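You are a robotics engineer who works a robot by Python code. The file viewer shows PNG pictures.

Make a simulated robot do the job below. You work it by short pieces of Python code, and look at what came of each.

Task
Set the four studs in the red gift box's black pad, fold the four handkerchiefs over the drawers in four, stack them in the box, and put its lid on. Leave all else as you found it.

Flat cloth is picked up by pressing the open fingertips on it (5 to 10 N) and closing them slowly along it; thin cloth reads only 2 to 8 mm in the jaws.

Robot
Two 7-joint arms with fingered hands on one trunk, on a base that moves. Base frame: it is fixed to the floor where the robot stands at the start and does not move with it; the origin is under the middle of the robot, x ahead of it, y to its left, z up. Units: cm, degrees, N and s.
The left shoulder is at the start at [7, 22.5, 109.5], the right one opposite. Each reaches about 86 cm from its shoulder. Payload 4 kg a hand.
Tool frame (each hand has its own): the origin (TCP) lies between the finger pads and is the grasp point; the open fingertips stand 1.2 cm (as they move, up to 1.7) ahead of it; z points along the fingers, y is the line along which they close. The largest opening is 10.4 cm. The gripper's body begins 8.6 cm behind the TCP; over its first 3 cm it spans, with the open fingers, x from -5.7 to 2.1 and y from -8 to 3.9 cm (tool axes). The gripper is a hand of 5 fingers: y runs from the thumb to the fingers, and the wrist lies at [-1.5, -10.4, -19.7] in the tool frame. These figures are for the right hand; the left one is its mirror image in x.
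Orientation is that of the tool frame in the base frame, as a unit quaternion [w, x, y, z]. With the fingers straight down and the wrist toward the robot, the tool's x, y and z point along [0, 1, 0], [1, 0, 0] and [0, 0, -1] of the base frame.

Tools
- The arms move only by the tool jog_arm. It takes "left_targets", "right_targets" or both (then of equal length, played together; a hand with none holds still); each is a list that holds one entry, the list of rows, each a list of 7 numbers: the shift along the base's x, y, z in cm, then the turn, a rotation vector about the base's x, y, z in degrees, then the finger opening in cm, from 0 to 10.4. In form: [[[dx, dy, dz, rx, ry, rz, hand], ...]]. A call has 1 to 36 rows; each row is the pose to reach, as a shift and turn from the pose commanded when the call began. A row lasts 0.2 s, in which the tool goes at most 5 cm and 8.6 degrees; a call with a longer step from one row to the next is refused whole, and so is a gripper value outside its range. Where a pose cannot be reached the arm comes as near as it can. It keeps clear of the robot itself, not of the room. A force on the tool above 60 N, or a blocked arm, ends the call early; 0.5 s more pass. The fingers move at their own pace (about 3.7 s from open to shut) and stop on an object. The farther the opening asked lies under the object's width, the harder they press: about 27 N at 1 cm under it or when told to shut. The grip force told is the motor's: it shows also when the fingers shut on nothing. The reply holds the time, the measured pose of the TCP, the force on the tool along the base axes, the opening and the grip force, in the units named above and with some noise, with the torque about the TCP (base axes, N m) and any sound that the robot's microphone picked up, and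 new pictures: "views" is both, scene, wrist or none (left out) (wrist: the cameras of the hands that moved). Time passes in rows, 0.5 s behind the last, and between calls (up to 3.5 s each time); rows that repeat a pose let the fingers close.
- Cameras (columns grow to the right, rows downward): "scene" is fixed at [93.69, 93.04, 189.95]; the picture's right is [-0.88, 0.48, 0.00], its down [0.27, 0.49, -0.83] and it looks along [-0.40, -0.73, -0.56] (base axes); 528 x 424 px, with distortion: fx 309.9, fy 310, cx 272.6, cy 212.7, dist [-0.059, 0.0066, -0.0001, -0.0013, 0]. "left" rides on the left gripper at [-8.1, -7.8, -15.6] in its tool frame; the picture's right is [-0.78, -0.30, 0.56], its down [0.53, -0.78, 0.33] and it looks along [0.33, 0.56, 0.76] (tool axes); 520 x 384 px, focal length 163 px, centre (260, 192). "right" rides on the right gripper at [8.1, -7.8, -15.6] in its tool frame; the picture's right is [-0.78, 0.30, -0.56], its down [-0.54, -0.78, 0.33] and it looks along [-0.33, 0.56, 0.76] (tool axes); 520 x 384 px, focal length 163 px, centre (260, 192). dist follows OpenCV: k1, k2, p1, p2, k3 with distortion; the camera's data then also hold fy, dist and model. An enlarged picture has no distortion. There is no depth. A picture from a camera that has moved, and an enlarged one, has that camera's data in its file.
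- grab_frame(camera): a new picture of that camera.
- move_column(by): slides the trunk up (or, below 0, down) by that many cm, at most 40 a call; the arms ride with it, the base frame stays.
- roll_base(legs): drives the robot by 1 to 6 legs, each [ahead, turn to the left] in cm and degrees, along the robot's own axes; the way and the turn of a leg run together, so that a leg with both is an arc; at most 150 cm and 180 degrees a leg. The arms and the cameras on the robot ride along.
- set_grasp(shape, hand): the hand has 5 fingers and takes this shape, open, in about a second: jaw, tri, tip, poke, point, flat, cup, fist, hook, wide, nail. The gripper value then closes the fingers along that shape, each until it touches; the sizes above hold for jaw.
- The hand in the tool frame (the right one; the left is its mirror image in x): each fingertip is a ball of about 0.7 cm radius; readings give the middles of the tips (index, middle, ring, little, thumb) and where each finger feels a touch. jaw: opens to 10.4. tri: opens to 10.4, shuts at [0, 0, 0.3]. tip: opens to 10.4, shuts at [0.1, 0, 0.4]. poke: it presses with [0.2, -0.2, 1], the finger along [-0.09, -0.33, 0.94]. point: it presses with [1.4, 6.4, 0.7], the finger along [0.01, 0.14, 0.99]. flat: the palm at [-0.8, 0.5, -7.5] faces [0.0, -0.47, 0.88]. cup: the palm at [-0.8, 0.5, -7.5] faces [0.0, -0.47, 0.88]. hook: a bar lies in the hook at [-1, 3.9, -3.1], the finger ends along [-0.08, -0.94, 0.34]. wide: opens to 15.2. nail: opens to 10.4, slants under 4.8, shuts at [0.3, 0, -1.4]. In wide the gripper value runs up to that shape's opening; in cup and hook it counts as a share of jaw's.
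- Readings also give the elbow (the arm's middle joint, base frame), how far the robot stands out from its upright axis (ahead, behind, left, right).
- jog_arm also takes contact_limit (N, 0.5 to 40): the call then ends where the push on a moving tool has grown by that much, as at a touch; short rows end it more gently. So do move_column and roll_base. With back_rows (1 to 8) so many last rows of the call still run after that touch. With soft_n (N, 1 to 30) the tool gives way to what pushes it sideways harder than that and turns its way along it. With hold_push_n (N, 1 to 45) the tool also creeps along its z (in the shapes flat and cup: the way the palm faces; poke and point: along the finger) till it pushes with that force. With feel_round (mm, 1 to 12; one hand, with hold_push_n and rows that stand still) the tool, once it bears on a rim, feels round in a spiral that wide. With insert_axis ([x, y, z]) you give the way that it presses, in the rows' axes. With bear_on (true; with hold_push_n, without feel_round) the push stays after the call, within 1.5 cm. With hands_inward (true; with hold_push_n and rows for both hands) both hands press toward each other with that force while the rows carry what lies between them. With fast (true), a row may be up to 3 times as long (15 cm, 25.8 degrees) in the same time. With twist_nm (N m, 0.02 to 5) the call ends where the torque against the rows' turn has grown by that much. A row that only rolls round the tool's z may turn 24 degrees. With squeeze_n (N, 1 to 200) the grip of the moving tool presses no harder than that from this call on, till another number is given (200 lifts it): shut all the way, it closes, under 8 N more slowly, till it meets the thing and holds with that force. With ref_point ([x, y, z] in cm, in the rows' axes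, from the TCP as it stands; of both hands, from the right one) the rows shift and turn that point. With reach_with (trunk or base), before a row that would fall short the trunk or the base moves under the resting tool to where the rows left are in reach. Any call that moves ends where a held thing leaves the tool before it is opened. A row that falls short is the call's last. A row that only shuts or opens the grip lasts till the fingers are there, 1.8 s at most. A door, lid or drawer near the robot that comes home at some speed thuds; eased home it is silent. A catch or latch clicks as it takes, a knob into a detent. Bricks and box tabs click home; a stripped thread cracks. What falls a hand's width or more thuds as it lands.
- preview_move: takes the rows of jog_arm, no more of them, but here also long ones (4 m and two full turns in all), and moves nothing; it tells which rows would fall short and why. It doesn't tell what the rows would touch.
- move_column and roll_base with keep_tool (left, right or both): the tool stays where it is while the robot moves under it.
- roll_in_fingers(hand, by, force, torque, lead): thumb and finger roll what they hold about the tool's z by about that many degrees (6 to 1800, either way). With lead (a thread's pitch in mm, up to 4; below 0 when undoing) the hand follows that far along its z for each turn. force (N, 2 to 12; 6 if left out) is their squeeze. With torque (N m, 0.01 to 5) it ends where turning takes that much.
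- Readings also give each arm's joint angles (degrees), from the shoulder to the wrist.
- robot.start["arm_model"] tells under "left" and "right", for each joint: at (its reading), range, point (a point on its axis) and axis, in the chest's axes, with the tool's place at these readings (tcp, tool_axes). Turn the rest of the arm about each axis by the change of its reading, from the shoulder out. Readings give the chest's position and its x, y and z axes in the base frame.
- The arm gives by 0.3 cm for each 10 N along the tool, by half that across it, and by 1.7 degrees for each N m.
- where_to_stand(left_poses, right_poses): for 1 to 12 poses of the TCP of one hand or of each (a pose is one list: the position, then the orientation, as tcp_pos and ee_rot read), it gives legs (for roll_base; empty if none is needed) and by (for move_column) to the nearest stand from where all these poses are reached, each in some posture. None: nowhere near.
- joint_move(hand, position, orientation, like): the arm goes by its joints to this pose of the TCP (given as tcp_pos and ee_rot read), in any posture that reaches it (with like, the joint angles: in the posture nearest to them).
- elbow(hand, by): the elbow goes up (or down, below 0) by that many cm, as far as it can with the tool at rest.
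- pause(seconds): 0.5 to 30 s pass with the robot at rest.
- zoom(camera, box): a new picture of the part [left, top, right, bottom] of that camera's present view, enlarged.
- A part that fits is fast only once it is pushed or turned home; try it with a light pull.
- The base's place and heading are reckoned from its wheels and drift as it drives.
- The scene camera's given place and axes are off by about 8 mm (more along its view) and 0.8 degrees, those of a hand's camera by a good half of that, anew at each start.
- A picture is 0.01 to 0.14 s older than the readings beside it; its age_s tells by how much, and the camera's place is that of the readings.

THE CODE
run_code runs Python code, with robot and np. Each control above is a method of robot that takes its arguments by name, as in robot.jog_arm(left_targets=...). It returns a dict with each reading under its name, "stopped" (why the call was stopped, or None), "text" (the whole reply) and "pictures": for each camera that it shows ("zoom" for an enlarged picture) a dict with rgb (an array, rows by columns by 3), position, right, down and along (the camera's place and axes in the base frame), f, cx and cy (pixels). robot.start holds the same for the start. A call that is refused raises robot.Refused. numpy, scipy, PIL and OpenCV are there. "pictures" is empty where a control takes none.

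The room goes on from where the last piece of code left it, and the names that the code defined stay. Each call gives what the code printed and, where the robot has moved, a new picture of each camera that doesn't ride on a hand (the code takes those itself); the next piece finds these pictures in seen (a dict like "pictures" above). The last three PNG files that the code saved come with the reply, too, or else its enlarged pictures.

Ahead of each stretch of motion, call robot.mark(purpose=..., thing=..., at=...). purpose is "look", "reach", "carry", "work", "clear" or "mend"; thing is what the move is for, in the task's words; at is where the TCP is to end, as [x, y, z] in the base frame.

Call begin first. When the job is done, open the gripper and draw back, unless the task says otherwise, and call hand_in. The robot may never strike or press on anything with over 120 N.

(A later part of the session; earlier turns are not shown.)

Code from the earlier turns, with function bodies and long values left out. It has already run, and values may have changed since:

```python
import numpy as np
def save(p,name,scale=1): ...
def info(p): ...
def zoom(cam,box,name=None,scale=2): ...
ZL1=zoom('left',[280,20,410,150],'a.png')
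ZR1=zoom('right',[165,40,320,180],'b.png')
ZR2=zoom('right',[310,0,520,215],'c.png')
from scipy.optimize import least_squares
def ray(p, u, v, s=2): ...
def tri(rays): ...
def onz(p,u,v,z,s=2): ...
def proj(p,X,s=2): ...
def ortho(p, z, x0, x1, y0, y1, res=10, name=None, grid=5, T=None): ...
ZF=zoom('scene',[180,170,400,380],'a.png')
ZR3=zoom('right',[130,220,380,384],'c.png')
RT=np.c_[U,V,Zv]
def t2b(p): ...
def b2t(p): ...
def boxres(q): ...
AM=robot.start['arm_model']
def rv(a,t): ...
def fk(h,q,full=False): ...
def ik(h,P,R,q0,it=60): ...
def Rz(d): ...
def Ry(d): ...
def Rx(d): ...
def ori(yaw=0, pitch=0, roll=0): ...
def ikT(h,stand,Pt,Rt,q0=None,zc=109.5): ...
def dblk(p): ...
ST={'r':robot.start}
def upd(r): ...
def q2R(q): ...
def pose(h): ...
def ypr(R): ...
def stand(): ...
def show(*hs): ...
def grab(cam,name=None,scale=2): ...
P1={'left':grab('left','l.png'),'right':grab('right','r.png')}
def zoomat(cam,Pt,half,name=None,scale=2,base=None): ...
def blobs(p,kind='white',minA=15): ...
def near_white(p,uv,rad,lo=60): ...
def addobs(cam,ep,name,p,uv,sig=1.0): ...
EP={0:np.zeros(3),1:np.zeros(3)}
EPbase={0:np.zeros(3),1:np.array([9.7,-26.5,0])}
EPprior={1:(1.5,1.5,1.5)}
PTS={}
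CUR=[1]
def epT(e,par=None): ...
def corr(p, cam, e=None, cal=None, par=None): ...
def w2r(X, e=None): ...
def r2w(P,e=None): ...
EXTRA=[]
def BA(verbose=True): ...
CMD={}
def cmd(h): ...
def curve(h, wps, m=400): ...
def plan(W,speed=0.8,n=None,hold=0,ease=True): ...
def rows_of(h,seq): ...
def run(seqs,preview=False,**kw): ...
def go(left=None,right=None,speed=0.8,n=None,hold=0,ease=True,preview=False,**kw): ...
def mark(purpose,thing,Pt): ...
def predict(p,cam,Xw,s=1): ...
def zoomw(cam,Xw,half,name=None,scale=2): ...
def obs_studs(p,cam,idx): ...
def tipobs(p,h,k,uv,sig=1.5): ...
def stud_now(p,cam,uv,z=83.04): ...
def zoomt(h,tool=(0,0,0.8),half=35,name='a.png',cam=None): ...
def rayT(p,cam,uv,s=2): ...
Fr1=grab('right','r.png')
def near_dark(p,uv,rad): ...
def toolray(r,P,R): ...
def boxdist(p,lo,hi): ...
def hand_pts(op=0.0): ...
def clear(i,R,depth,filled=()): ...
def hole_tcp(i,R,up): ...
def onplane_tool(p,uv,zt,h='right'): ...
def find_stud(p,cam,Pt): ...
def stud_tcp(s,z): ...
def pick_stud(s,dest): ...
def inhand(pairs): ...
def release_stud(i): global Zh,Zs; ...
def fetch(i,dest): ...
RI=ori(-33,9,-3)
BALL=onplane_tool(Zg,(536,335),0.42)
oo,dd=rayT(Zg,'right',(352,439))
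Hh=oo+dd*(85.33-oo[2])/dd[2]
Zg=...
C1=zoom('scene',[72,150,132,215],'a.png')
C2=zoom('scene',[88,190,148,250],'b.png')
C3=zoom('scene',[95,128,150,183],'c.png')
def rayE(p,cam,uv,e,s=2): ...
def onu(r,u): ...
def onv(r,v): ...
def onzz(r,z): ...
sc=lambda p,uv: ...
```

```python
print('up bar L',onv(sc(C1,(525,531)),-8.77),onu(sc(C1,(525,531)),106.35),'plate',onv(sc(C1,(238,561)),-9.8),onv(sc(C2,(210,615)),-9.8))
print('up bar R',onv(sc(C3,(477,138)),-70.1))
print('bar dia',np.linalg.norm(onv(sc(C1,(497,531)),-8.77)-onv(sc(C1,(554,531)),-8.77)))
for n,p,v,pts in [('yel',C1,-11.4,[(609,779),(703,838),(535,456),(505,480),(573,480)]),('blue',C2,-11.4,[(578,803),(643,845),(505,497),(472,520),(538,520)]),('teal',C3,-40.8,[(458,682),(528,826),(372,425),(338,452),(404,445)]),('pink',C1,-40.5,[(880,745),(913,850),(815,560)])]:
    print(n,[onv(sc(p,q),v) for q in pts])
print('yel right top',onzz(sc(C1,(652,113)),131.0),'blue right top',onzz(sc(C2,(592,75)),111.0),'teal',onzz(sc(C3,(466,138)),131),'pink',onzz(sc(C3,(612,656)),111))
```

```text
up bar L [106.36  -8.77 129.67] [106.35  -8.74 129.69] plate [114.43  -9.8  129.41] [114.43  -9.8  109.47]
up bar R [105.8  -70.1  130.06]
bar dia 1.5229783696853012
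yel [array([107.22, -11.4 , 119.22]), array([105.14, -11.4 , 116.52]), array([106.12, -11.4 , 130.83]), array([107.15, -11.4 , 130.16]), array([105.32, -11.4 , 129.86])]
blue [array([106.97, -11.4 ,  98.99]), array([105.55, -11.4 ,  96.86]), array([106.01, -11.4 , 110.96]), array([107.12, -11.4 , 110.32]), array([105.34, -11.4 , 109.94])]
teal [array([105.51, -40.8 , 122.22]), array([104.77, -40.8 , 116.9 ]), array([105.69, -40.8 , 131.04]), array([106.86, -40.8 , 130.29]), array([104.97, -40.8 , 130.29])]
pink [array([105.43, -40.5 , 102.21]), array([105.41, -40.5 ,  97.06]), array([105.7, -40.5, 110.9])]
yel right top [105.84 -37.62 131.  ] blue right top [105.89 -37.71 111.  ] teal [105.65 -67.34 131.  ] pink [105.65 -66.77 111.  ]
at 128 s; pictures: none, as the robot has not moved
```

```python
S2=(36,3,-8)
def chk(h,st,seq,q,zc=109.5):
    for name,P,R in seq:
        q,e=ikT(h,st,P,R,q,zc); p,_,pts,_=fk(h,q,True); print('  ',h,name,q.round(),round(e,2),'elbow',(Rz(st[2])@pts[3]+[st[0],st[1],zc]).round())
    return q
for zc in(109.5,118):
  print(zc)
  chk('left',S2,[('carry',(86,1,122),ori(-8,45,-8)),('yel',(106.2,-13.6,129.8),ori(0,55,-8)),('lift',(99,-13.6,143),ori(0,50,-8)),('blue',(106.2,-13.6,109.9),ori(0,55,-8)),('lay0',(98,35,95),ori(0,25,-8)),('lay1',(85,35,83),ori(0,30,-8)),('edge',(92,36,81),ori(-90,0,0)),('fold',(92,12,83),ori(-90,-15,0))],ST['r']['left_joint angles'],zc)
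  chk('right',S2,[('carry',(82.4,-25.7,122),ori(-8,45,8)),('yel',(106.2,-35.2,129.8),ori(0,55,8)),('lift',(99,-35.2,143),ori(0,50,8)),('blue',(106.2,-35.2,109.9),ori(0,55,8)),('lay0',(98,13.5,95),ori(0,25,8)),('lay1',(85,13.5,83),ori(0,30,8)),('pk',(92,24,81),ori(90,0,0)),('pk2',(86,18,81),ori(0,0,0)),('box',(73,-73,83),ori(0,0,0)),('box',(79,-67,83),ori(-90,0,0)),('box',(79,-79,83),ori(-90,0,0))],[56.6,57.7,-32.4,124.5,-120.3,99.7,-133.6],zc)
```

```text
109.5
   left carry [120.  35. -79. 128.  45. -92.  90.] 0.0 elbow [ 72.  38. 124.]
   left yel [112.   1. -80.  66.  21. -71.  77.] 0.0 elbow [ 76.  19. 122.]
   left lift [128.  -6. -72.  50.  37. -76.  61.] 0.0 elbow [ 70.  15. 130.]
   left blue [ 89.   6. -83.  81.  -3. -77.  88.] 0.0 elbow [ 79.  21. 109.]
   left lay0 [ 72.  87. -73. 116.  44. -39.  61.] 0.0 elbow [ 54.  56. 109.]
   left lay1 [ 54. 100. -94. 133. -28. -37. 121.] 0.0 elbow [ 48.  57. 112.]
   left edge [ 61.  67. -65.  75. -63.  78.  99.] 0.0 elbow [ 63.  52. 103.]
   left fold [ 79.  42. -82.  90. -85.  73. 143.] 0.0 elbow [ 74.  41. 105.]
   right carry [  96.   66.  -51.  133. -128.   78. -116.] 0.0 elbow [ 50. -51. 112.]
   right yel [ 114.   49.  -86.   74. -111.   26. -148.] 0.0 elbow [ 57. -47. 119.]
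   right lift [ 127.   44.  -78.   62.  -95.   49. -164.] 0.0 elbow [ 56. -44. 125.]
   right blue [  70.   54.  -55.   89. -148.   21. -133.] 0.0 elbow [ 56. -48. 103.]
   right lay0 [ 102.   -5. -106.   84. -142.   66.  -77.] 0.0 elbow [ 72. -20. 116.]
   right lay1 [  99.  -15. -124.  104. -155.   85.  -44.] 0.0 elbow [ 72. -15. 113.]
   right pk [  96.  -21. -145.   29. -162.  -50.  -73.] 17.87 elbow [ 72. -12. 111.]
   right pk2 [  92.  -18. -108.   79. -122.   74.  -81.] 0.0 elbow [ 72. -13. 110.]
   right box [  70.   80.  -78.   44.  -58.   57. -170.] 26.89 elbow [ 43. -53. 107.]
   right box [  81.   72.  -91.   76. -128.   80.  -88.] 0.0 elbow [ 47. -52. 108.]
   right box [  84.   63.  -95.   39. -118.   64. -111.] 0.0 elbow [ 53. -51. 107.]
118
   left carry [108.  35. -83. 136.  30. -96.  95.] 0.0 elbow [ 75.  38. 127.]
   left yel [103.   4. -81.  76.  11. -75.  83.] 0.0 elbow [ 78.  20. 126.]
   left lift [119.   0. -74.  70.  31. -82.  72.] 0.0 elbow [ 74.  19. 135.]
   left blue [ 77.   6. -83.  81. -15. -76.  91.] 0.0 elbow [ 78.  21. 111.]
   left lay0 [ 58.  84. -75. 113.  22. -32.  78.] 0.0 elbow [ 55.  56. 116.]
   left lay1 [ 28.  89. -80. 122. -45. -44. 134.] 0.0 elbow [ 52.  57. 116.]
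   left edge [ 54.  63. -67.  69. -63.  71.  90.] 0.0 elbow [ 64.  51. 109.]
   left fold [ 69.  40. -81.  85. -91.  66. 139.] 0.0 elbow [ 73.  40. 109.]
   right carry [  71.   69.  -41.  142. -143.   74. -112.] 0.43 elbow [ 48. -52. 115.]
   right yel [  99.   54.  -78.   83. -130.   23. -136.] 0.0 elbow [ 57. -48. 122.]
   right lift [ 122.   54.  -83.   80. -103.   41. -152.] 0.0 elbow [ 54. -48. 129.]
   right blue [  50.   47.  -38.   88. -152.   18. -143.] 0.0 elbow [ 55. -46. 104.]
   right lay0 [  94.   -8. -112.   81. -151.   64.  -69.] 0.0 elbow [ 73. -19. 119.]
   right lay1 [  88.  -19. -134.   95. -162.   83.  -39.] 0.1 elbow [ 72. -13. 116.]
   right pk [  80.  -21. -145.   15. -162.  -50.  -77.] 22.15 elbow [ 71. -12. 111.]
   right pk2 [  79.  -18. -111.   72. -134.   71.  -81.] 0.0 elbow [ 71. -12. 111.]
   right box [  48.   70.  -53.   31.  -60.   56. -170.] 31.14 elbow [ 46. -52. 110.]
   right box [  67.   68.  -86.   71. -131.   72.  -83.] 0.0 elbow [ 48. -52. 113.]
   right box [  72.   55.  -93.   27. -114.   54. -111.] 0.0 elbow [ 55. -49. 112.]
at 128 s; pictures: none, as the robot has not moved
```

```python
def topview(p,cam,z,u0,u1,v0,v1,res=14,name='a.png',grid=5,e=None):
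    Re,te=epT(CUR[0]); T=np.eye(4); T[:3,:3]=Re@RT; T[:3,3]=te
    return ortho(corr(p,cam,CUR[0] if e is None else e),z,u0,u1,v0,v1,res,name,grid,T)
ZT=zoom('scene',[105,225,235,385]); _=topview(ZT,'scene',80.2,64,118,-45,45,12,'a.png')
def lim(h,q):
    lo,hi=np.array(AM[h]['range']).T; return np.minimum(q-lo,hi-q).min()
def chk(h,st,seq,q,zc=109.5):
    out=[]
    for name,P,R in seq:
        q,e=ikT(h,st,P,R,q,zc); out.append('%s:%s'%(name,('%d/%d'%(lim(h,q),q[3])) if e<.2 else 'X%.0f'%e))
    print('  ',h,' '.join(out))
for S2 in [(37,3,5),(38,3,10),(38,3,15),(36,3,25)]:
  zc=114; print(S2,dblk(S2))
  chk('left',S2,[('yel',(106.2,-13.6,129.8),ori(0,55,-8)),('lift',(99,-13.6,143),ori(0,50,-8)),('blue',(106.2,-13.6,109.9),ori(0,55,-8)),('lay0',(98,35,95),ori(0,25,-8)),('lay1',(85,35,83),ori(0,30,-8)),('edge',(92,36,81),ori(-90,0,0)),('fold',(92,12,83),ori(-90,-15,0))],ST['r']['left_joint angles'],zc)
  chk('right',S2,[('yel',(106.2,-35.2,129.8),ori(0,55,8)),('lift',(99,-35.2,143),ori(0,50,8)),('blue',(106.2,-35.2,109.9),ori(0,55,8)),('lay0',(98,13.5,95),ori(0,25,8)),('lay1',(85,13.5,83),ori(0,30,8)),('m',(92,24,88),ori(45,0,0)),('pk',(92,24,81),ori(90,0,0)),('pk70',(92,24,81),ori(70,0,0)),('pkL',(92,36,81),ori(90,0,0)),('m',(85,-24,98),ori(0,0,0)),('box',(79,-67,83),ori(-90,0,0)),('box',(79,-79,83),ori(-90,0,0))],[56.6,57.7,-32.4,124.5,-120.3,99.7,-133.6],zc)
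```

```text
(37, 3, 5) 31.170116035221472
   left yel:7/56 lift:5/47 blue:10/68 lay0:36/107 lay1:20/123 edge:45/61 fold:37/75
   right yel:22/92 lift:13/83 blue:13/101 lay0:14/98 lay1:8/110 m:21/75 pk:X20 pk70:X3 pkL:X33 m:11/132 box:38/83 box:46/48
(38, 3, 10) 30.825567958192494
   left yel:X0 lift:X3 blue:4/64 lay0:38/105 lay1:21/122 edge:42/58 fold:37/71
   right yel:22/96 lift:12/87 blue:X10 lay0:17/105 lay1:10/115 m:28/84 pk:X16 pk70:4/74 pkL:X23 m:6/137 box:41/86 box:49/51
(38, 3, 15) 30.825567958192494
   left yel:X11 lift:X11 blue:X7 lay0:42/101 lay1:24/119 edge:41/50 fold:29/64
   right yel:39/99 lift:15/89 blue:2/108 lay0:17/109 lay1:8/118 m:34/89 pk:X14 pk70:10/80 pkL:X19 m:4/139 box:38/86 box:48/51
(36, 3, 25) 31.51466411225045
   left yel:X33 lift:X32 blue:X27 lay0:54/85 lay1:35/108 edge:X1 fold:7/36
   right yel:25/98 lift:10/87 blue:17/107 lay0:13/115 lay1:3/123 m:34/96 pk:X12 pk70:15/87 pkL:X15 m:3/140 box:29/82 box:34/43
at 128 s; pictures: a.png
```

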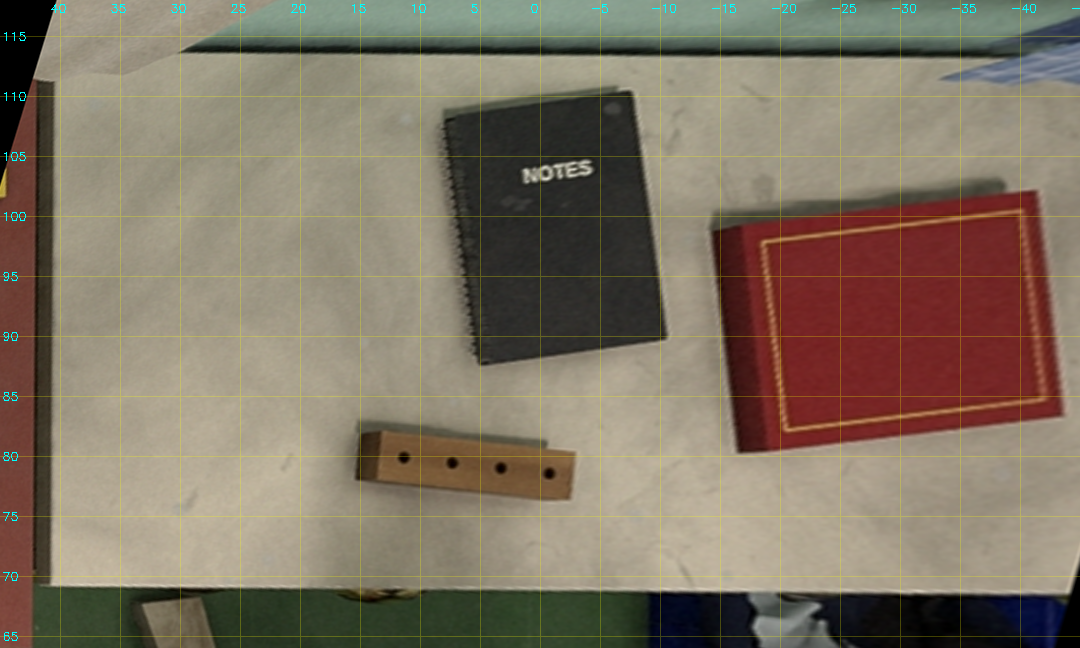

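```python
def rel(p,st=None):
    st=stand() if st is None else st
    return Rz(st[2])@np.array(p,float)+[st[0],st[1],0]
hd=stand()[2]
WL=[(rel([50,4,112]),ori(hd,22,-4),7),(rel([50,-2,124]),ori(hd,48,-8),4.2)]
WR=[([70,-62,103],ori(-10,22,0),3),(rel([50,-31,124]),ori(hd,48,8),3)]
mark('reach','yellow handkerchief',[106.2,-35.2,129.8])
t=go(left=WL,right=WR,preview=True); print(t)
if t.startswith('every'):
    r=go(left=WL,right=WR,speed=0.85); show('left','right')
```

```text
every row is in reach
left fingertips at the last pose, as now bent (base frame): [[61.0, -9.2, 128.2], [60.7, -7.6, 128.0], [60.0, -6.0, 128.2], [58.0, -4.9, 129.1], [53.4, -11.5, 119.5]]
right fingertips at the last pose, as now bent (base frame): [[67.9, -36.9, 126.4], [64.7, -39.9, 126.7], [64.8, -41.6, 126.8], [64.8, -42.9, 127.1], [65.1, -38.0, 123.3]]
t 132.5 stopped None stand [ 15.04 -23.88  33.5 ] chest z 109.51
  left [ 57.85   2.02 123.97] ypr [33.3 47.8 -7.9] w 4.37 grip 0.1 F [-0.57  0.29 -0.4 ] q [113.4, 19.2, -71.5, 119.7, 35.8, -101.3, 85.9]
  right [ 73.79 -22.17 123.89] ypr [34.  47.7  7.6] w 2.89 grip 0.0 F [-2.21  2.19  0.5 ] q [82.7, 81.1, -36.8, 127.6, -118.2, 61.7, -130.1]
at 132 s; pictures: scene
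```

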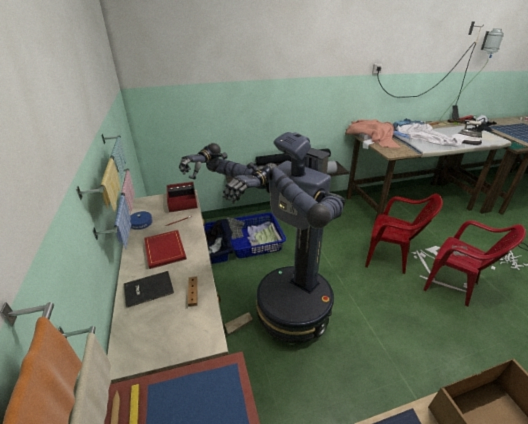

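```python
blk=[]
for s,r,l,r1 in [((361,566),(211,351),(973,606),(245,627)),((377,596),(165,332),(924,604),(224,605)),((282,657),(231,177),(867,501),(304,526)),((264,616),(278,205),(920,504),(322,548))]:
    X,e=tri([sc(ZF,s),rayE(ZR3,'right',r,0),rayE(P1['left'],'left',l,1),rayE(P1['right'],'right',r1,1)]); print(X,e); blk.append(X[:2])
blk=np.array(blk)
def simlegs(legs,st=None):
    p=np.array(stand() if st is None else st,float); md=99
    for d,a in legs:
        for k in range(50):
            p[2]+=a/100; p[:2]+=d/50*np.array([np.cos(np.radians(p[2])),np.sin(np.radians(p[2]))]); p[2]+=a/100; md=min(md,dblk(p))
    return p,md
def solve_arc(target,turn,st=None):
    f=lambda x:simlegs([[0,x[0]],[x[1],turn]],st)[0][:2]-np.array(target[:2])
    s0=np.array(stand() if st is None else st); dv=np.array(target[:2])-s0[:2]
    x=least_squares(f,[np.degrees(np.arctan2(dv[1],dv[0]))-turn/2-s0[2],np.linalg.norm(dv)]).x
    legs=[[0,x[0]],[x[1],turn]]; legs.append([0,target[2]-simlegs(legs,st)[0][2]]); return [[round(float(a),1),round(float(b),1)] for a,b in legs]
legs=solve_arc((37,3.5,2),-75); print(legs,simlegs(legs))
PL1=grab('left','l.png'); PR1=grab('right','r.png')
```

```text
[ 46.   -34.32   3.36] [0.19 0.1  0.28 0.19]
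[ 44.51 -27.85   2.56] [0.29 0.31 0.68 0.11]
[ 63.66 -21.09   1.97] [0.3  0.3  0.1  0.12]
[ 64.74 -28.86   3.49] [0.28 0.1  0.48 0.38]
[[0.0, 55.3], [37.7, -75.0], [0.0, -11.8]] (array([36.96,  3.49,  2.  ]), np.float64(29.73953430585745))
at 132 s; pictures: l.png, r.png
```

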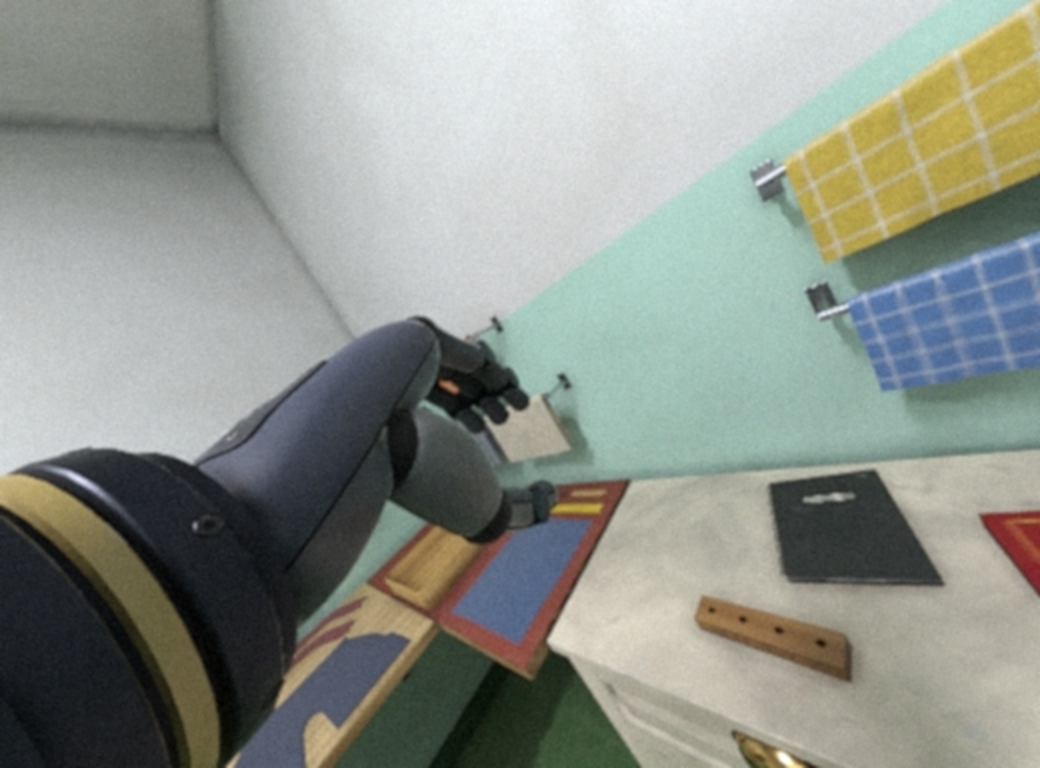

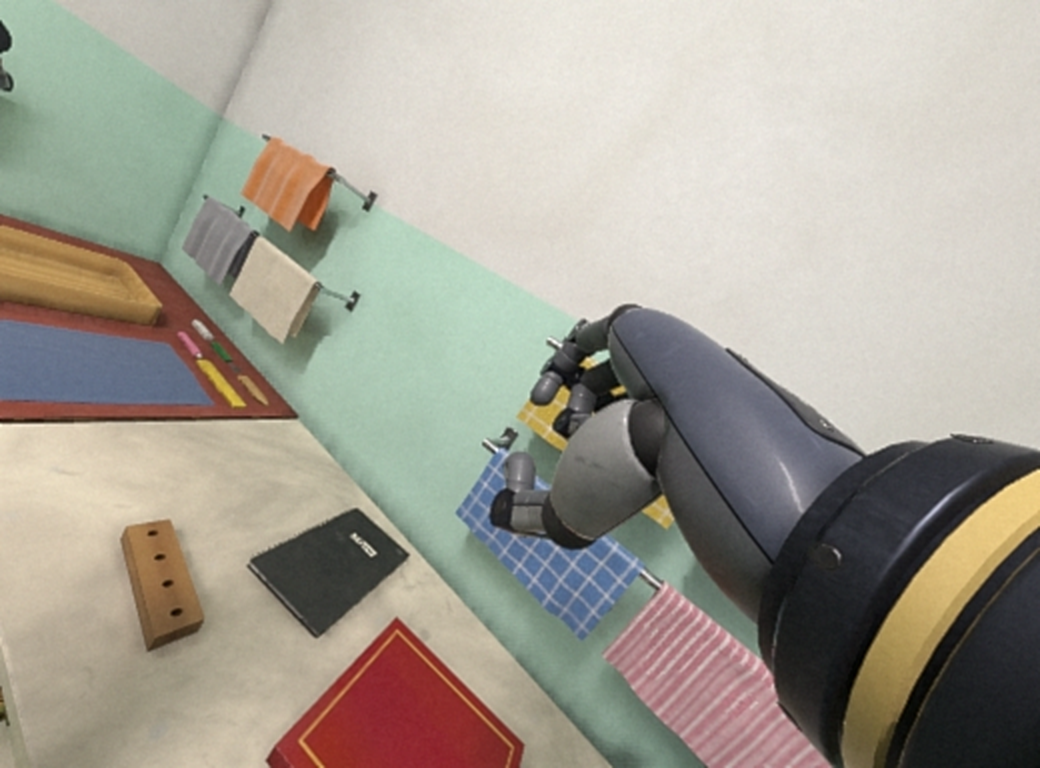

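```python
LM1=zoom('left',[360,65,480,205],'a.png'); LM2=zoom('right',[215,160,345,320],'b.png')
r=upd(robot.roll_base(legs=legs)); CMD.clear(); show('left','right')
for h in('left','right'): r=upd(robot.set_grasp(shape='tri',hand=h))
show('left','right')
def new_epoch():
    e=max(EP)+1; prev=CUR[0]; x,y,_=ST['r']['robot x, y, heading']
    EPbase[e]=np.array([x,y,0.]); Rp,tp=epT(prev); c=EPbase[e]; d=Rp@c+tp-c
    EP[e]=np.array([d[0],d[1],EP[prev][2]]); EPprior[e]=(3,3,3); CUR[0]=e; return e
new_epoch()
PL2=grab('left'); PR2=grab('right','r.png')
```

```text
t 139.8 stopped None stand [36.27  3.15  0.9 ] chest z 109.51
  left [ 86.43   1.84 123.95] ypr [ 0.7 47.8 -7.8] w 4.37 grip 0.2 F [-2.09  0.68  0.  ] q [113.2, 19.2, -71.3, 119.7, 35.6, -101.5, 85.8]
  right [ 86.89 -27.08 123.87] ypr [ 1.4 47.7  7.6] w 2.89 grip 0.1 F [-0.15  2.63  0.4 ] q [82.5, 81.0, -36.7, 127.6, -118.3, 61.8, -130.0]
t 141.6 stopped None stand [36.27  3.15  0.9 ] chest z 109.51
  left [ 86.47   1.87 123.93] ypr [ 0.7 47.8 -7.8] w 9.69 grip 0.0 F [-1.74  0.96 -0.3 ] q [113.2, 19.1, -71.3, 119.7, 35.6, -101.5, 85.8]
  right [ 86.92 -27.04 123.86] ypr [ 1.4 47.7  7.6] w 9.47 grip 0.2 F [0.08 2.47 0.3 ] q [82.5, 81.0, -36.7, 127.6, -118.3, 61.7, -130.1]
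at 142 s; pictures: scene, a.png, b.png, r.png
```

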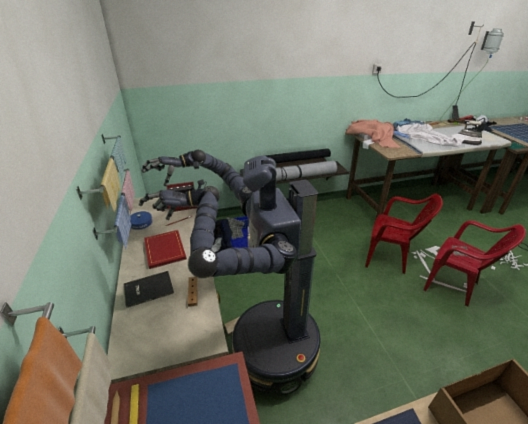

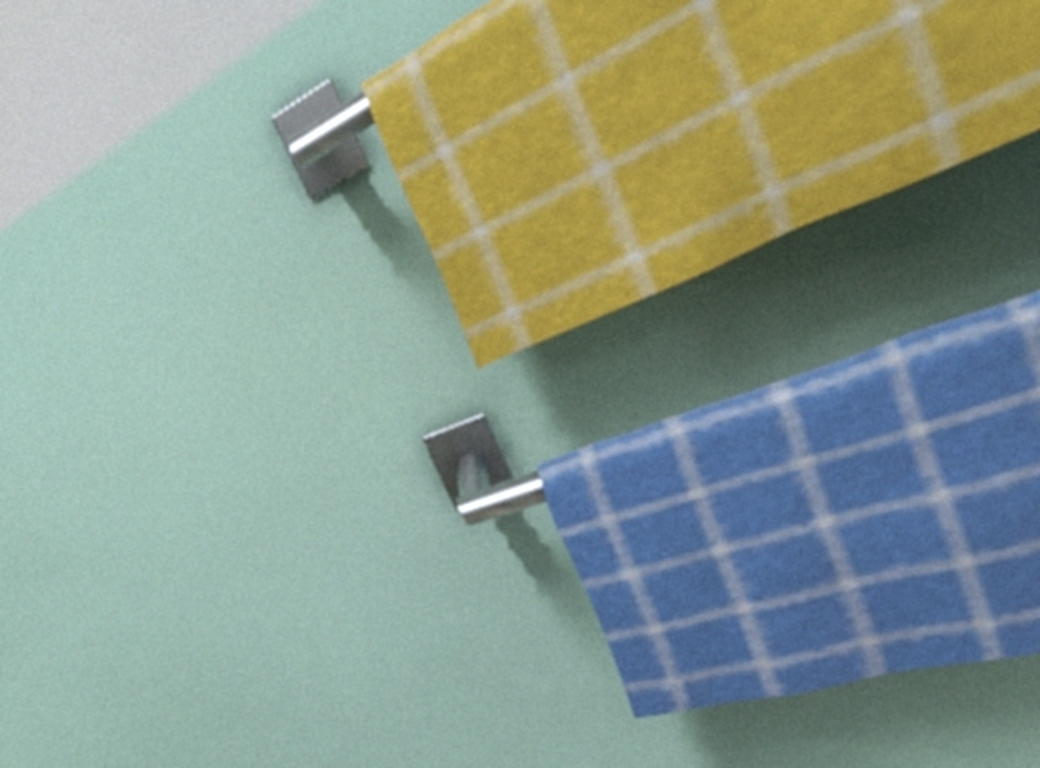

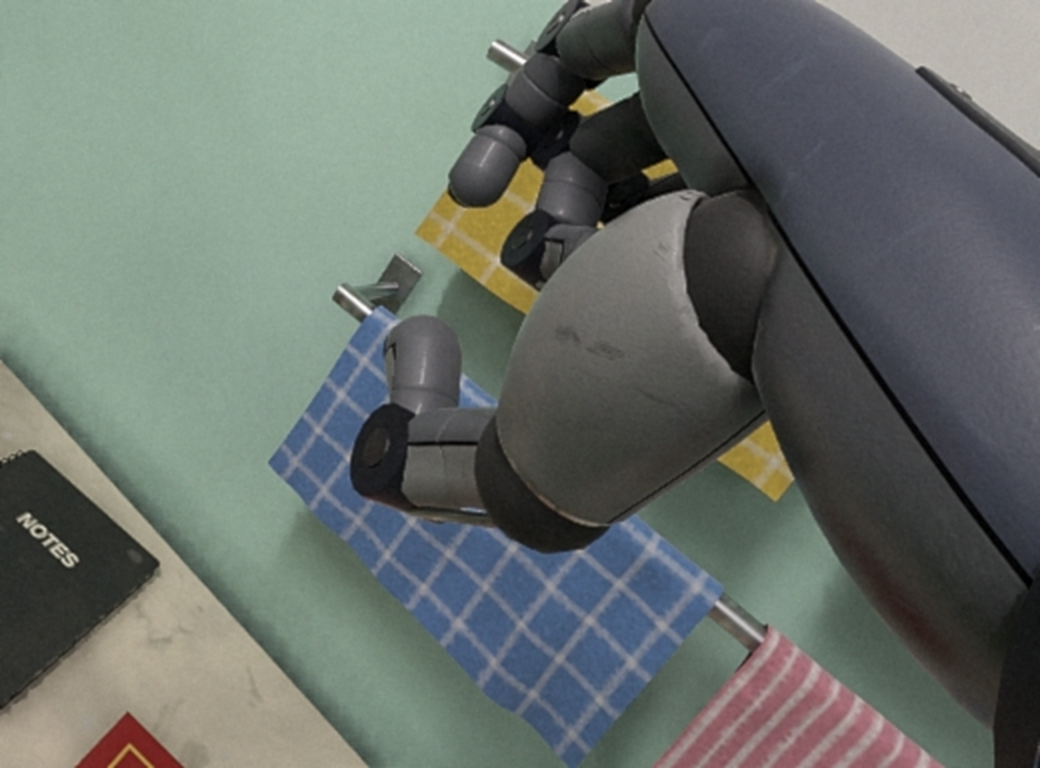

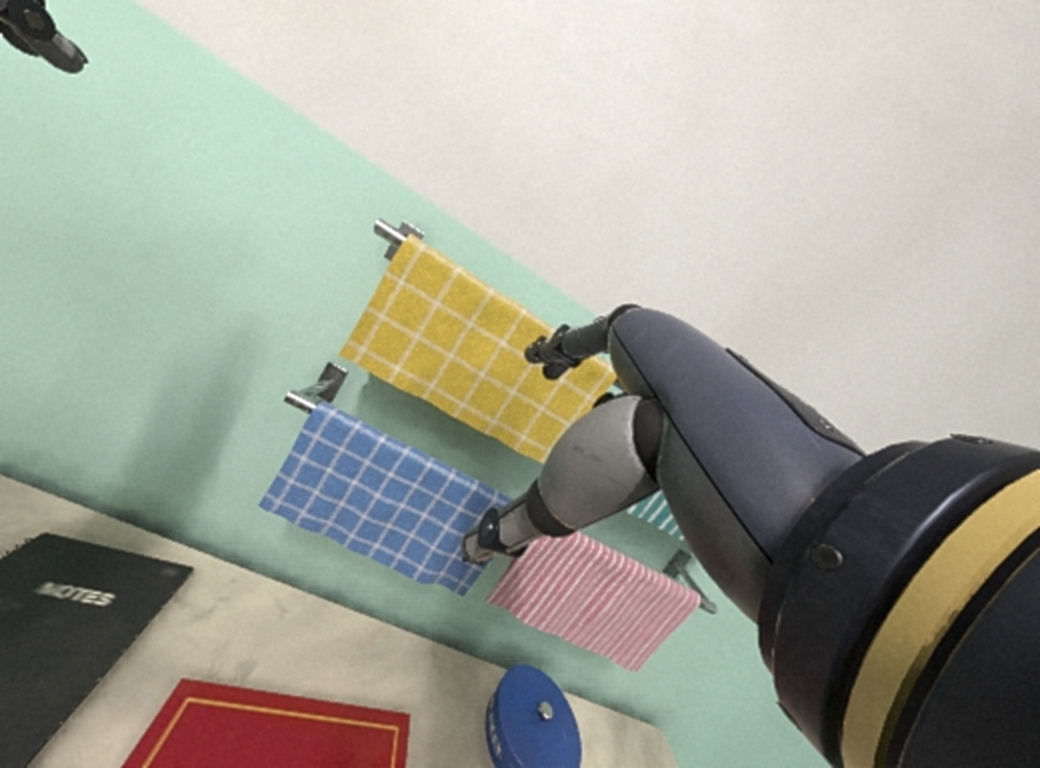

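```python
LM3=zoom('right',[115,100,265,305],'a.png'); save(PL2,'l.png',2); LM4=zoom('left',[300,90,500,290],'b.png')
```

```text
at 145 s; pictures: a.png, l.png, b.png
```

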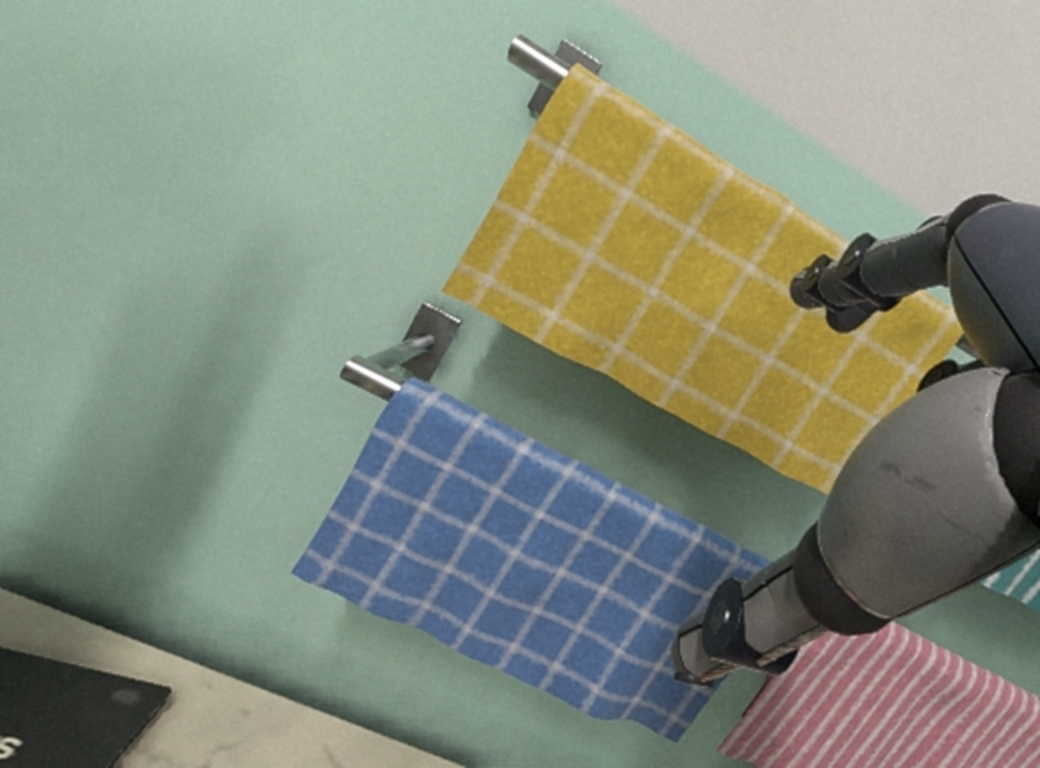

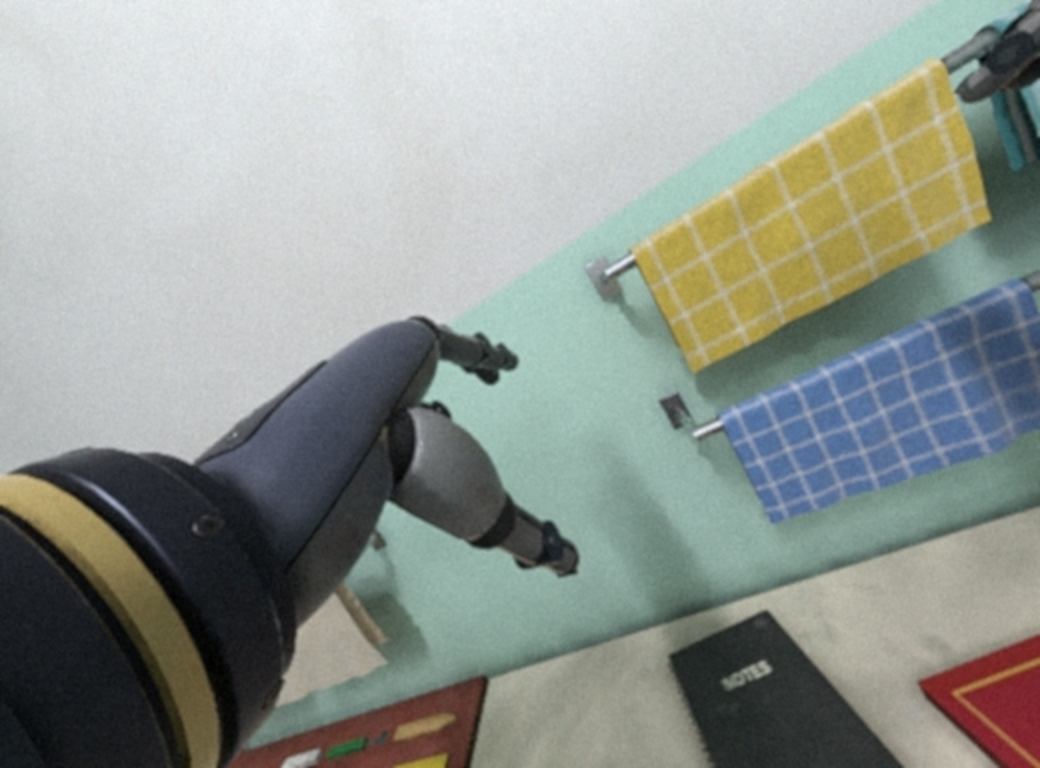

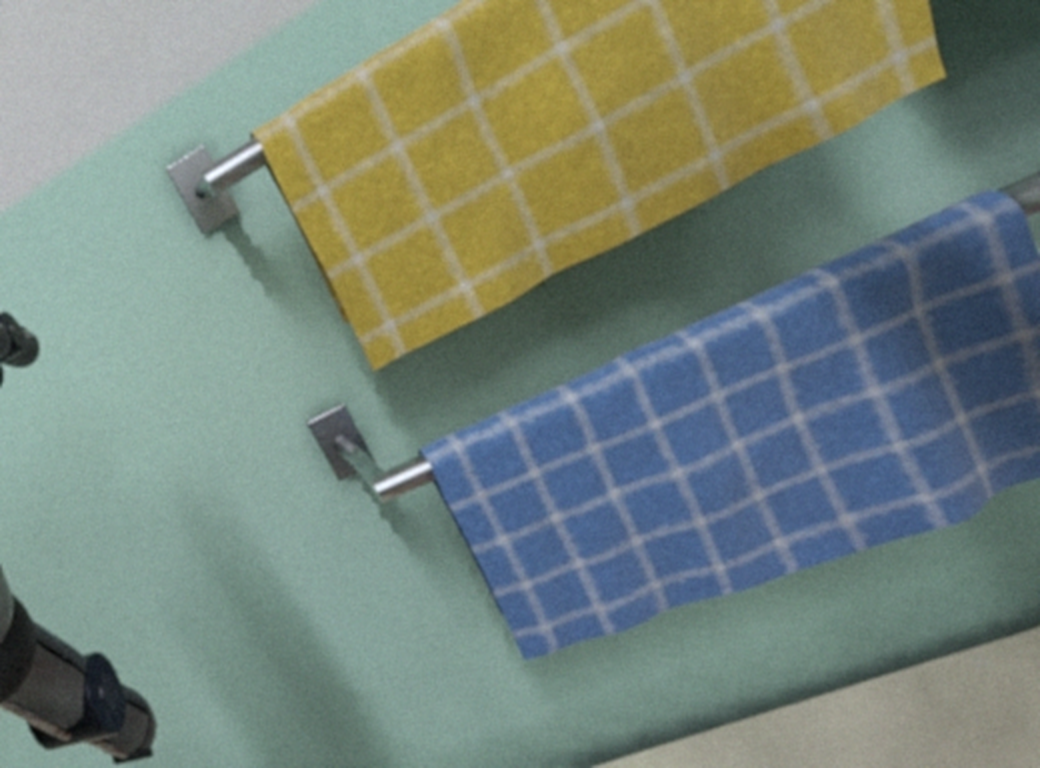

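```python
def addm(name,lst,sig=0.9):
    for cam,e,p,uv in lst: addobs(cam,e,name,p,np.array(uv)/2,sig)
L1=lambda uv:('left',1,LM1,uv); L2=lambda uv:('right',1,LM2,uv); L3=lambda uv:('right',2,LM3,uv); L4=lambda uv:('left',2,LM4,uv)
addm('ubL',[('scene',0,C1,(525,531)),L1((296,157)),L2((493,49)),L3((514,48)),L4((208,187))])
addm('lbL',[('scene',0,C2,(495,581)),L1((464,514)),L2((339,293)),L3((346,368)),L4((380,493))])
addm('yFL',[('scene',0,C2,(483,342)),L1((479,367)),L2((415,234)),L3((442,290)),L4((375,370))])
addm('bFL',[('scene',0,C2,(643,845)),L1((636,717)),L2((268,463)),L3((292,572)),L4((525,658))])
addm('yFR',[('scene',0,C1,(775,462)),L2((777,501)),L4((946,78))],1.2)
addm('bFR',[('right',0,ZR2,(512,518)),L3((678,742))])
addm('nb',[L2((160,565)),L3((171,688)),('left',2,PL2,(766,611)),('left',0,ZL1,(468,101)),('right',0,ZR1,(759,338))])
addm('up0',[L1((273,117)),L4((165,168)),L3((563,40))]); addm('up1',[L1((331,79)),L4((203,146)),L3((601,62))])
addm('lp0',[L1((423,437)),L4((307,420)),L3((426,302)),L2((396,255))]); addm('lp1',[L1((485,413)),L4((345,403)),L3((460,321)),L2((423,273))])
addm('lbR',[('scene',0,C1,(878,263)),('right',1,Fr1,(858,28)),('right',2,PR2,(713,609))],1.2)
EXTRA.append(lambda cal,ep,pt:list((pt['ubL']-pt['lbL'])[:2]/.05)+[(pt['lbL'][2]-pt['lbR'][2])/.05])
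_=BA()
```

```text
rms 0.49
scene [-0.65  0.1   0.78  0.11  0.32  0.06] [0.36 0.18 0.26 0.05 0.15 0.14]
left [-0.13  0.23  0.13  0.34 -0.14 -0.14] [0.12 0.11 0.12 0.13 0.15 0.09]
right [ 0.02  0.55  0.56 -0.44 -0.27 -0.61] [0.05 0.04 0.07 0.07 0.08 0.06]
ep 1 [ 0.15 -0.4   0.2 ] [0.07 0.2  0.16]
ep 2 [ 0.66 -0.32  0.45] [0.2  0.37 0.32]
b0 [77.53 15.24 82.23] [0.09 0.07 0.07]
b1 [81.46 14.76 82.23] [0.09 0.08 0.07]
b2 [79.43 -1.09 82.23] [0.08 0.07 0.07]
b3 [75.52 -0.57 82.23] [0.07 0.07 0.07]
b4 [77.54 15.25 80.15] [0.09 0.07 0.08]
b5 [75.53 -0.57 80.15] [0.07 0.07 0.08]
bFL [104.87 -11.57  97.14] [0.13 0.11 0.08]
bFR [104.76 -37.84  96.71] [0.37 0.28 0.25]
bb00 [ 69.01 -64.39  80.14] [0.2  0.11 0.09]
bb10 [ 86.82 -64.53  80.14] [0.21 0.11 0.09]
h0 [ 71.54 -84.83  85.3 ] [0.25 0.14 0.11]
h1 [ 75.62 -84.89  85.3 ] [0.26 0.13 0.11]
h2 [ 79.71 -84.94  85.3 ] [0.26 0.13 0.11]
h3 [ 83.8 -85.   85.3] [0.26 0.13 0.11]
lbL [105.62  -8.95 109.93] [0.13 0.11 0.07]
lbR [104.98 -70.69 109.94] [0.26 0.17 0.07]
lp0 [114.18  -8.27 112.34] [0.42 0.14 0.16]
lp1 [113.66 -10.99 112.49] [0.4  0.14 0.15]
nb [109.37  -7.04  81.22] [0.23 0.11 0.17]
s0 [79.23 13.05 83.03] [0.08 0.07 0.07]
s1 [78.72  9.08 83.03] [0.08 0.07 0.07]
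s2 [78.22  5.11 83.03] [0.07 0.07 0.07]
s3 [77.71  1.14 83.03] [0.07 0.07 0.07]
t00 [ 69.   -64.4   87.44] [0.2  0.11 0.09]
t01 [ 68.69 -87.68  87.44] [0.26 0.18 0.09]
t10 [ 86.83 -64.53  87.44] [0.21 0.11 0.09]
tc [ 67.2  -89.05  80.14] [0.27 0.2  0.1 ]
ubL [105.62  -8.93 129.91] [0.14 0.11 0.07]
up0 [114.14  -8.22 132.46] [0.48 0.15 0.1 ]
up1 [113.87 -10.93 132.45] [0.46 0.16 0.1 ]
yFL [104.47 -11.64 116.83] [0.14 0.11 0.07]
yFR [104.53 -37.63 117.04] [0.19 0.16 0.1 ]
at 145 s; pictures: none, as the robot has not moved
```

```python
def bar(v,z):
    a,b=w2r(PTS['lbL']),w2r(PTS['lbR']); return np.array([a[0]+(v-a[1])*(b[0]-a[0])/(b[1]-a[1]),v,z])
RL=ori(-0.6,55,-8); RR=ori(-0.6,55,8)
GL=bar(-13.8,129.92)+0.25*RL[:,2]; GR=bar(-35.45,129.92)+0.25*RR[:,2]
mark('reach','yellow handkerchief',GR)
WL=[(GL-9*RL[:,2]+[0,1.5,-2],ori(0,53,-8),5),(GL-4*RL[:,2],RL,4.2)]; WR=[(GR-9*RR[:,2]+[0,1,-2],ori(0,53,8),5),(GR-4*RR[:,2],RR,4.2)]
t=go(left=WL+[(GL,RL,4.2),(GL+[-6,0,13],RL,4)],right=WR+[(GR,RR,4.2),(GR+[-6,0,13],RR,4)],preview=True); print(t)
if t.startswith('every'):
    r=go(left=WL,right=WR,n=12,hold=1); show('left','right')
    zoomt('left',(0,0,2),70,'l.png'); zoomt('right',(0,0,2),70,'r.png'); zoomw('scene',r2w(bar(-24,129)),28,'a.png')
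```

```text
left hand would fall short: row 13 (row 13: the arm would meet the robot's body; short by 1.0 cm and 0.0 degrees; the last pose is in reach with the trunk moved by 5.0 cm; with reach_with the robot looks for a place from which the rows are in reach)
left fingertips at the last pose, as now bent (base frame): [[97.9, -36.1, 147.5], [98.5, -34.5, 147.3], [90.9, -30.2, 145.2], [90.7, -28.9, 145.4], [91.3, -33.7, 137.8]]
right fingertips at the last pose, as now bent (base frame): [[93.4, -55.4, 147.4], [93.4, -57.1, 147.3], [84.7, -57.6, 145.1], [84.0, -58.7, 145.4], [86.8, -54.7, 137.9]]
at 145 s; pictures: scene
```

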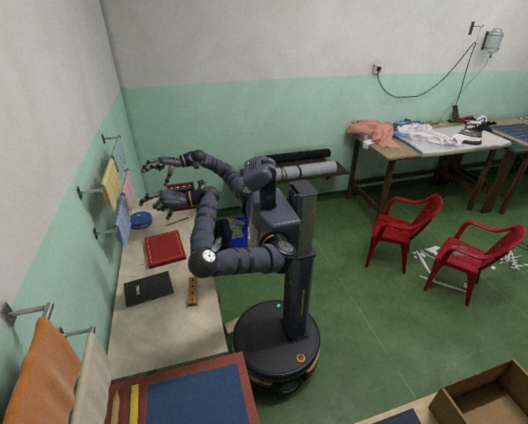

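```python
r=upd(robot.move_column(by=6)); CMD.clear(); show('left','right')
WL=[(GL-9*RL[:,2]+[0,1.5,-2],ori(0,53,-8),5),(GL-4*RL[:,2],RL,4.2)]; WR=[(GR-9*RR[:,2]+[0,1,-2],ori(0,53,8),5),(GR-4*RR[:,2],RR,4.2)]
t=go(left=WL+[(GL,RL,4.2),(GL+[-6,0,13],RL,4)],right=WR+[(GR,RR,4.2),(GR+[-6,0,13],RR,4)],preview=True); print(t)
if t.startswith('every'):
    r=go(left=WL,right=WR,n=12,hold=1); show('left','right')
    ZL=zoomt('left',(0,0,2),70,'l.png'); ZR=zoomt('right',(0,0,2),70,'r.png'); Zs=zoomw('scene',r2w(bar(-24,129)),28,'a.png')
```

```text
t 148.7 stopped None stand [36.27  3.15  0.9 ] chest z 115.53
  left [ 86.47   1.85 129.85] ypr [ 0.7 47.7 -7.9] w 9.69 grip 0.1 F [ 0.18 -0.37 -0.2 ] q [113.3, 19.2, -71.5, 119.8, 35.7, -101.5, 86.0]
  right [ 86.95 -27.09 129.75] ypr [ 1.4 47.7  7.6] w 9.73 grip 0.1 F [0.25 3.12 2.1 ] q [81.9, 81.1, -36.2, 127.7, -118.4, 61.7, -130.0]
every row is in reach
left fingertips at the last pose, as now bent (base frame): [[97.9, -36.1, 147.6], [98.5, -34.5, 147.4], [90.9, -30.2, 145.2], [90.7, -28.9, 145.4], [91.4, -33.7, 137.9]]
right fingertips at the last pose, as now bent (base frame): [[93.4, -55.4, 147.5], [93.4, -57.1, 147.4], [84.7, -57.6, 145.3], [83.9, -58.6, 145.5], [86.8, -54.6, 138.0]]
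t 151.8 stopped None stand [36.27  3.15  0.9 ] chest z 115.45
  left [102.57 -13.26 132.11] ypr [-0.4 54.9 -8.1] w 4.11 grip 0.0 F [-2.21  0.75  1.4 ] q [114.9, -6.3, -86.5, 70.3, 24.0, -71.3, 86.4]
  right [102.23 -35.92 132.14] ypr [-0.6 55.1  8.2] w 4.0 grip 0.1 F [-1.38  3.08  1.5 ] q [79.4, 66.9, -39.5, 95.1, -122.6, 42.9, -152.0]
at 152 s; pictures: scene, l.png, r.png, a.png
```

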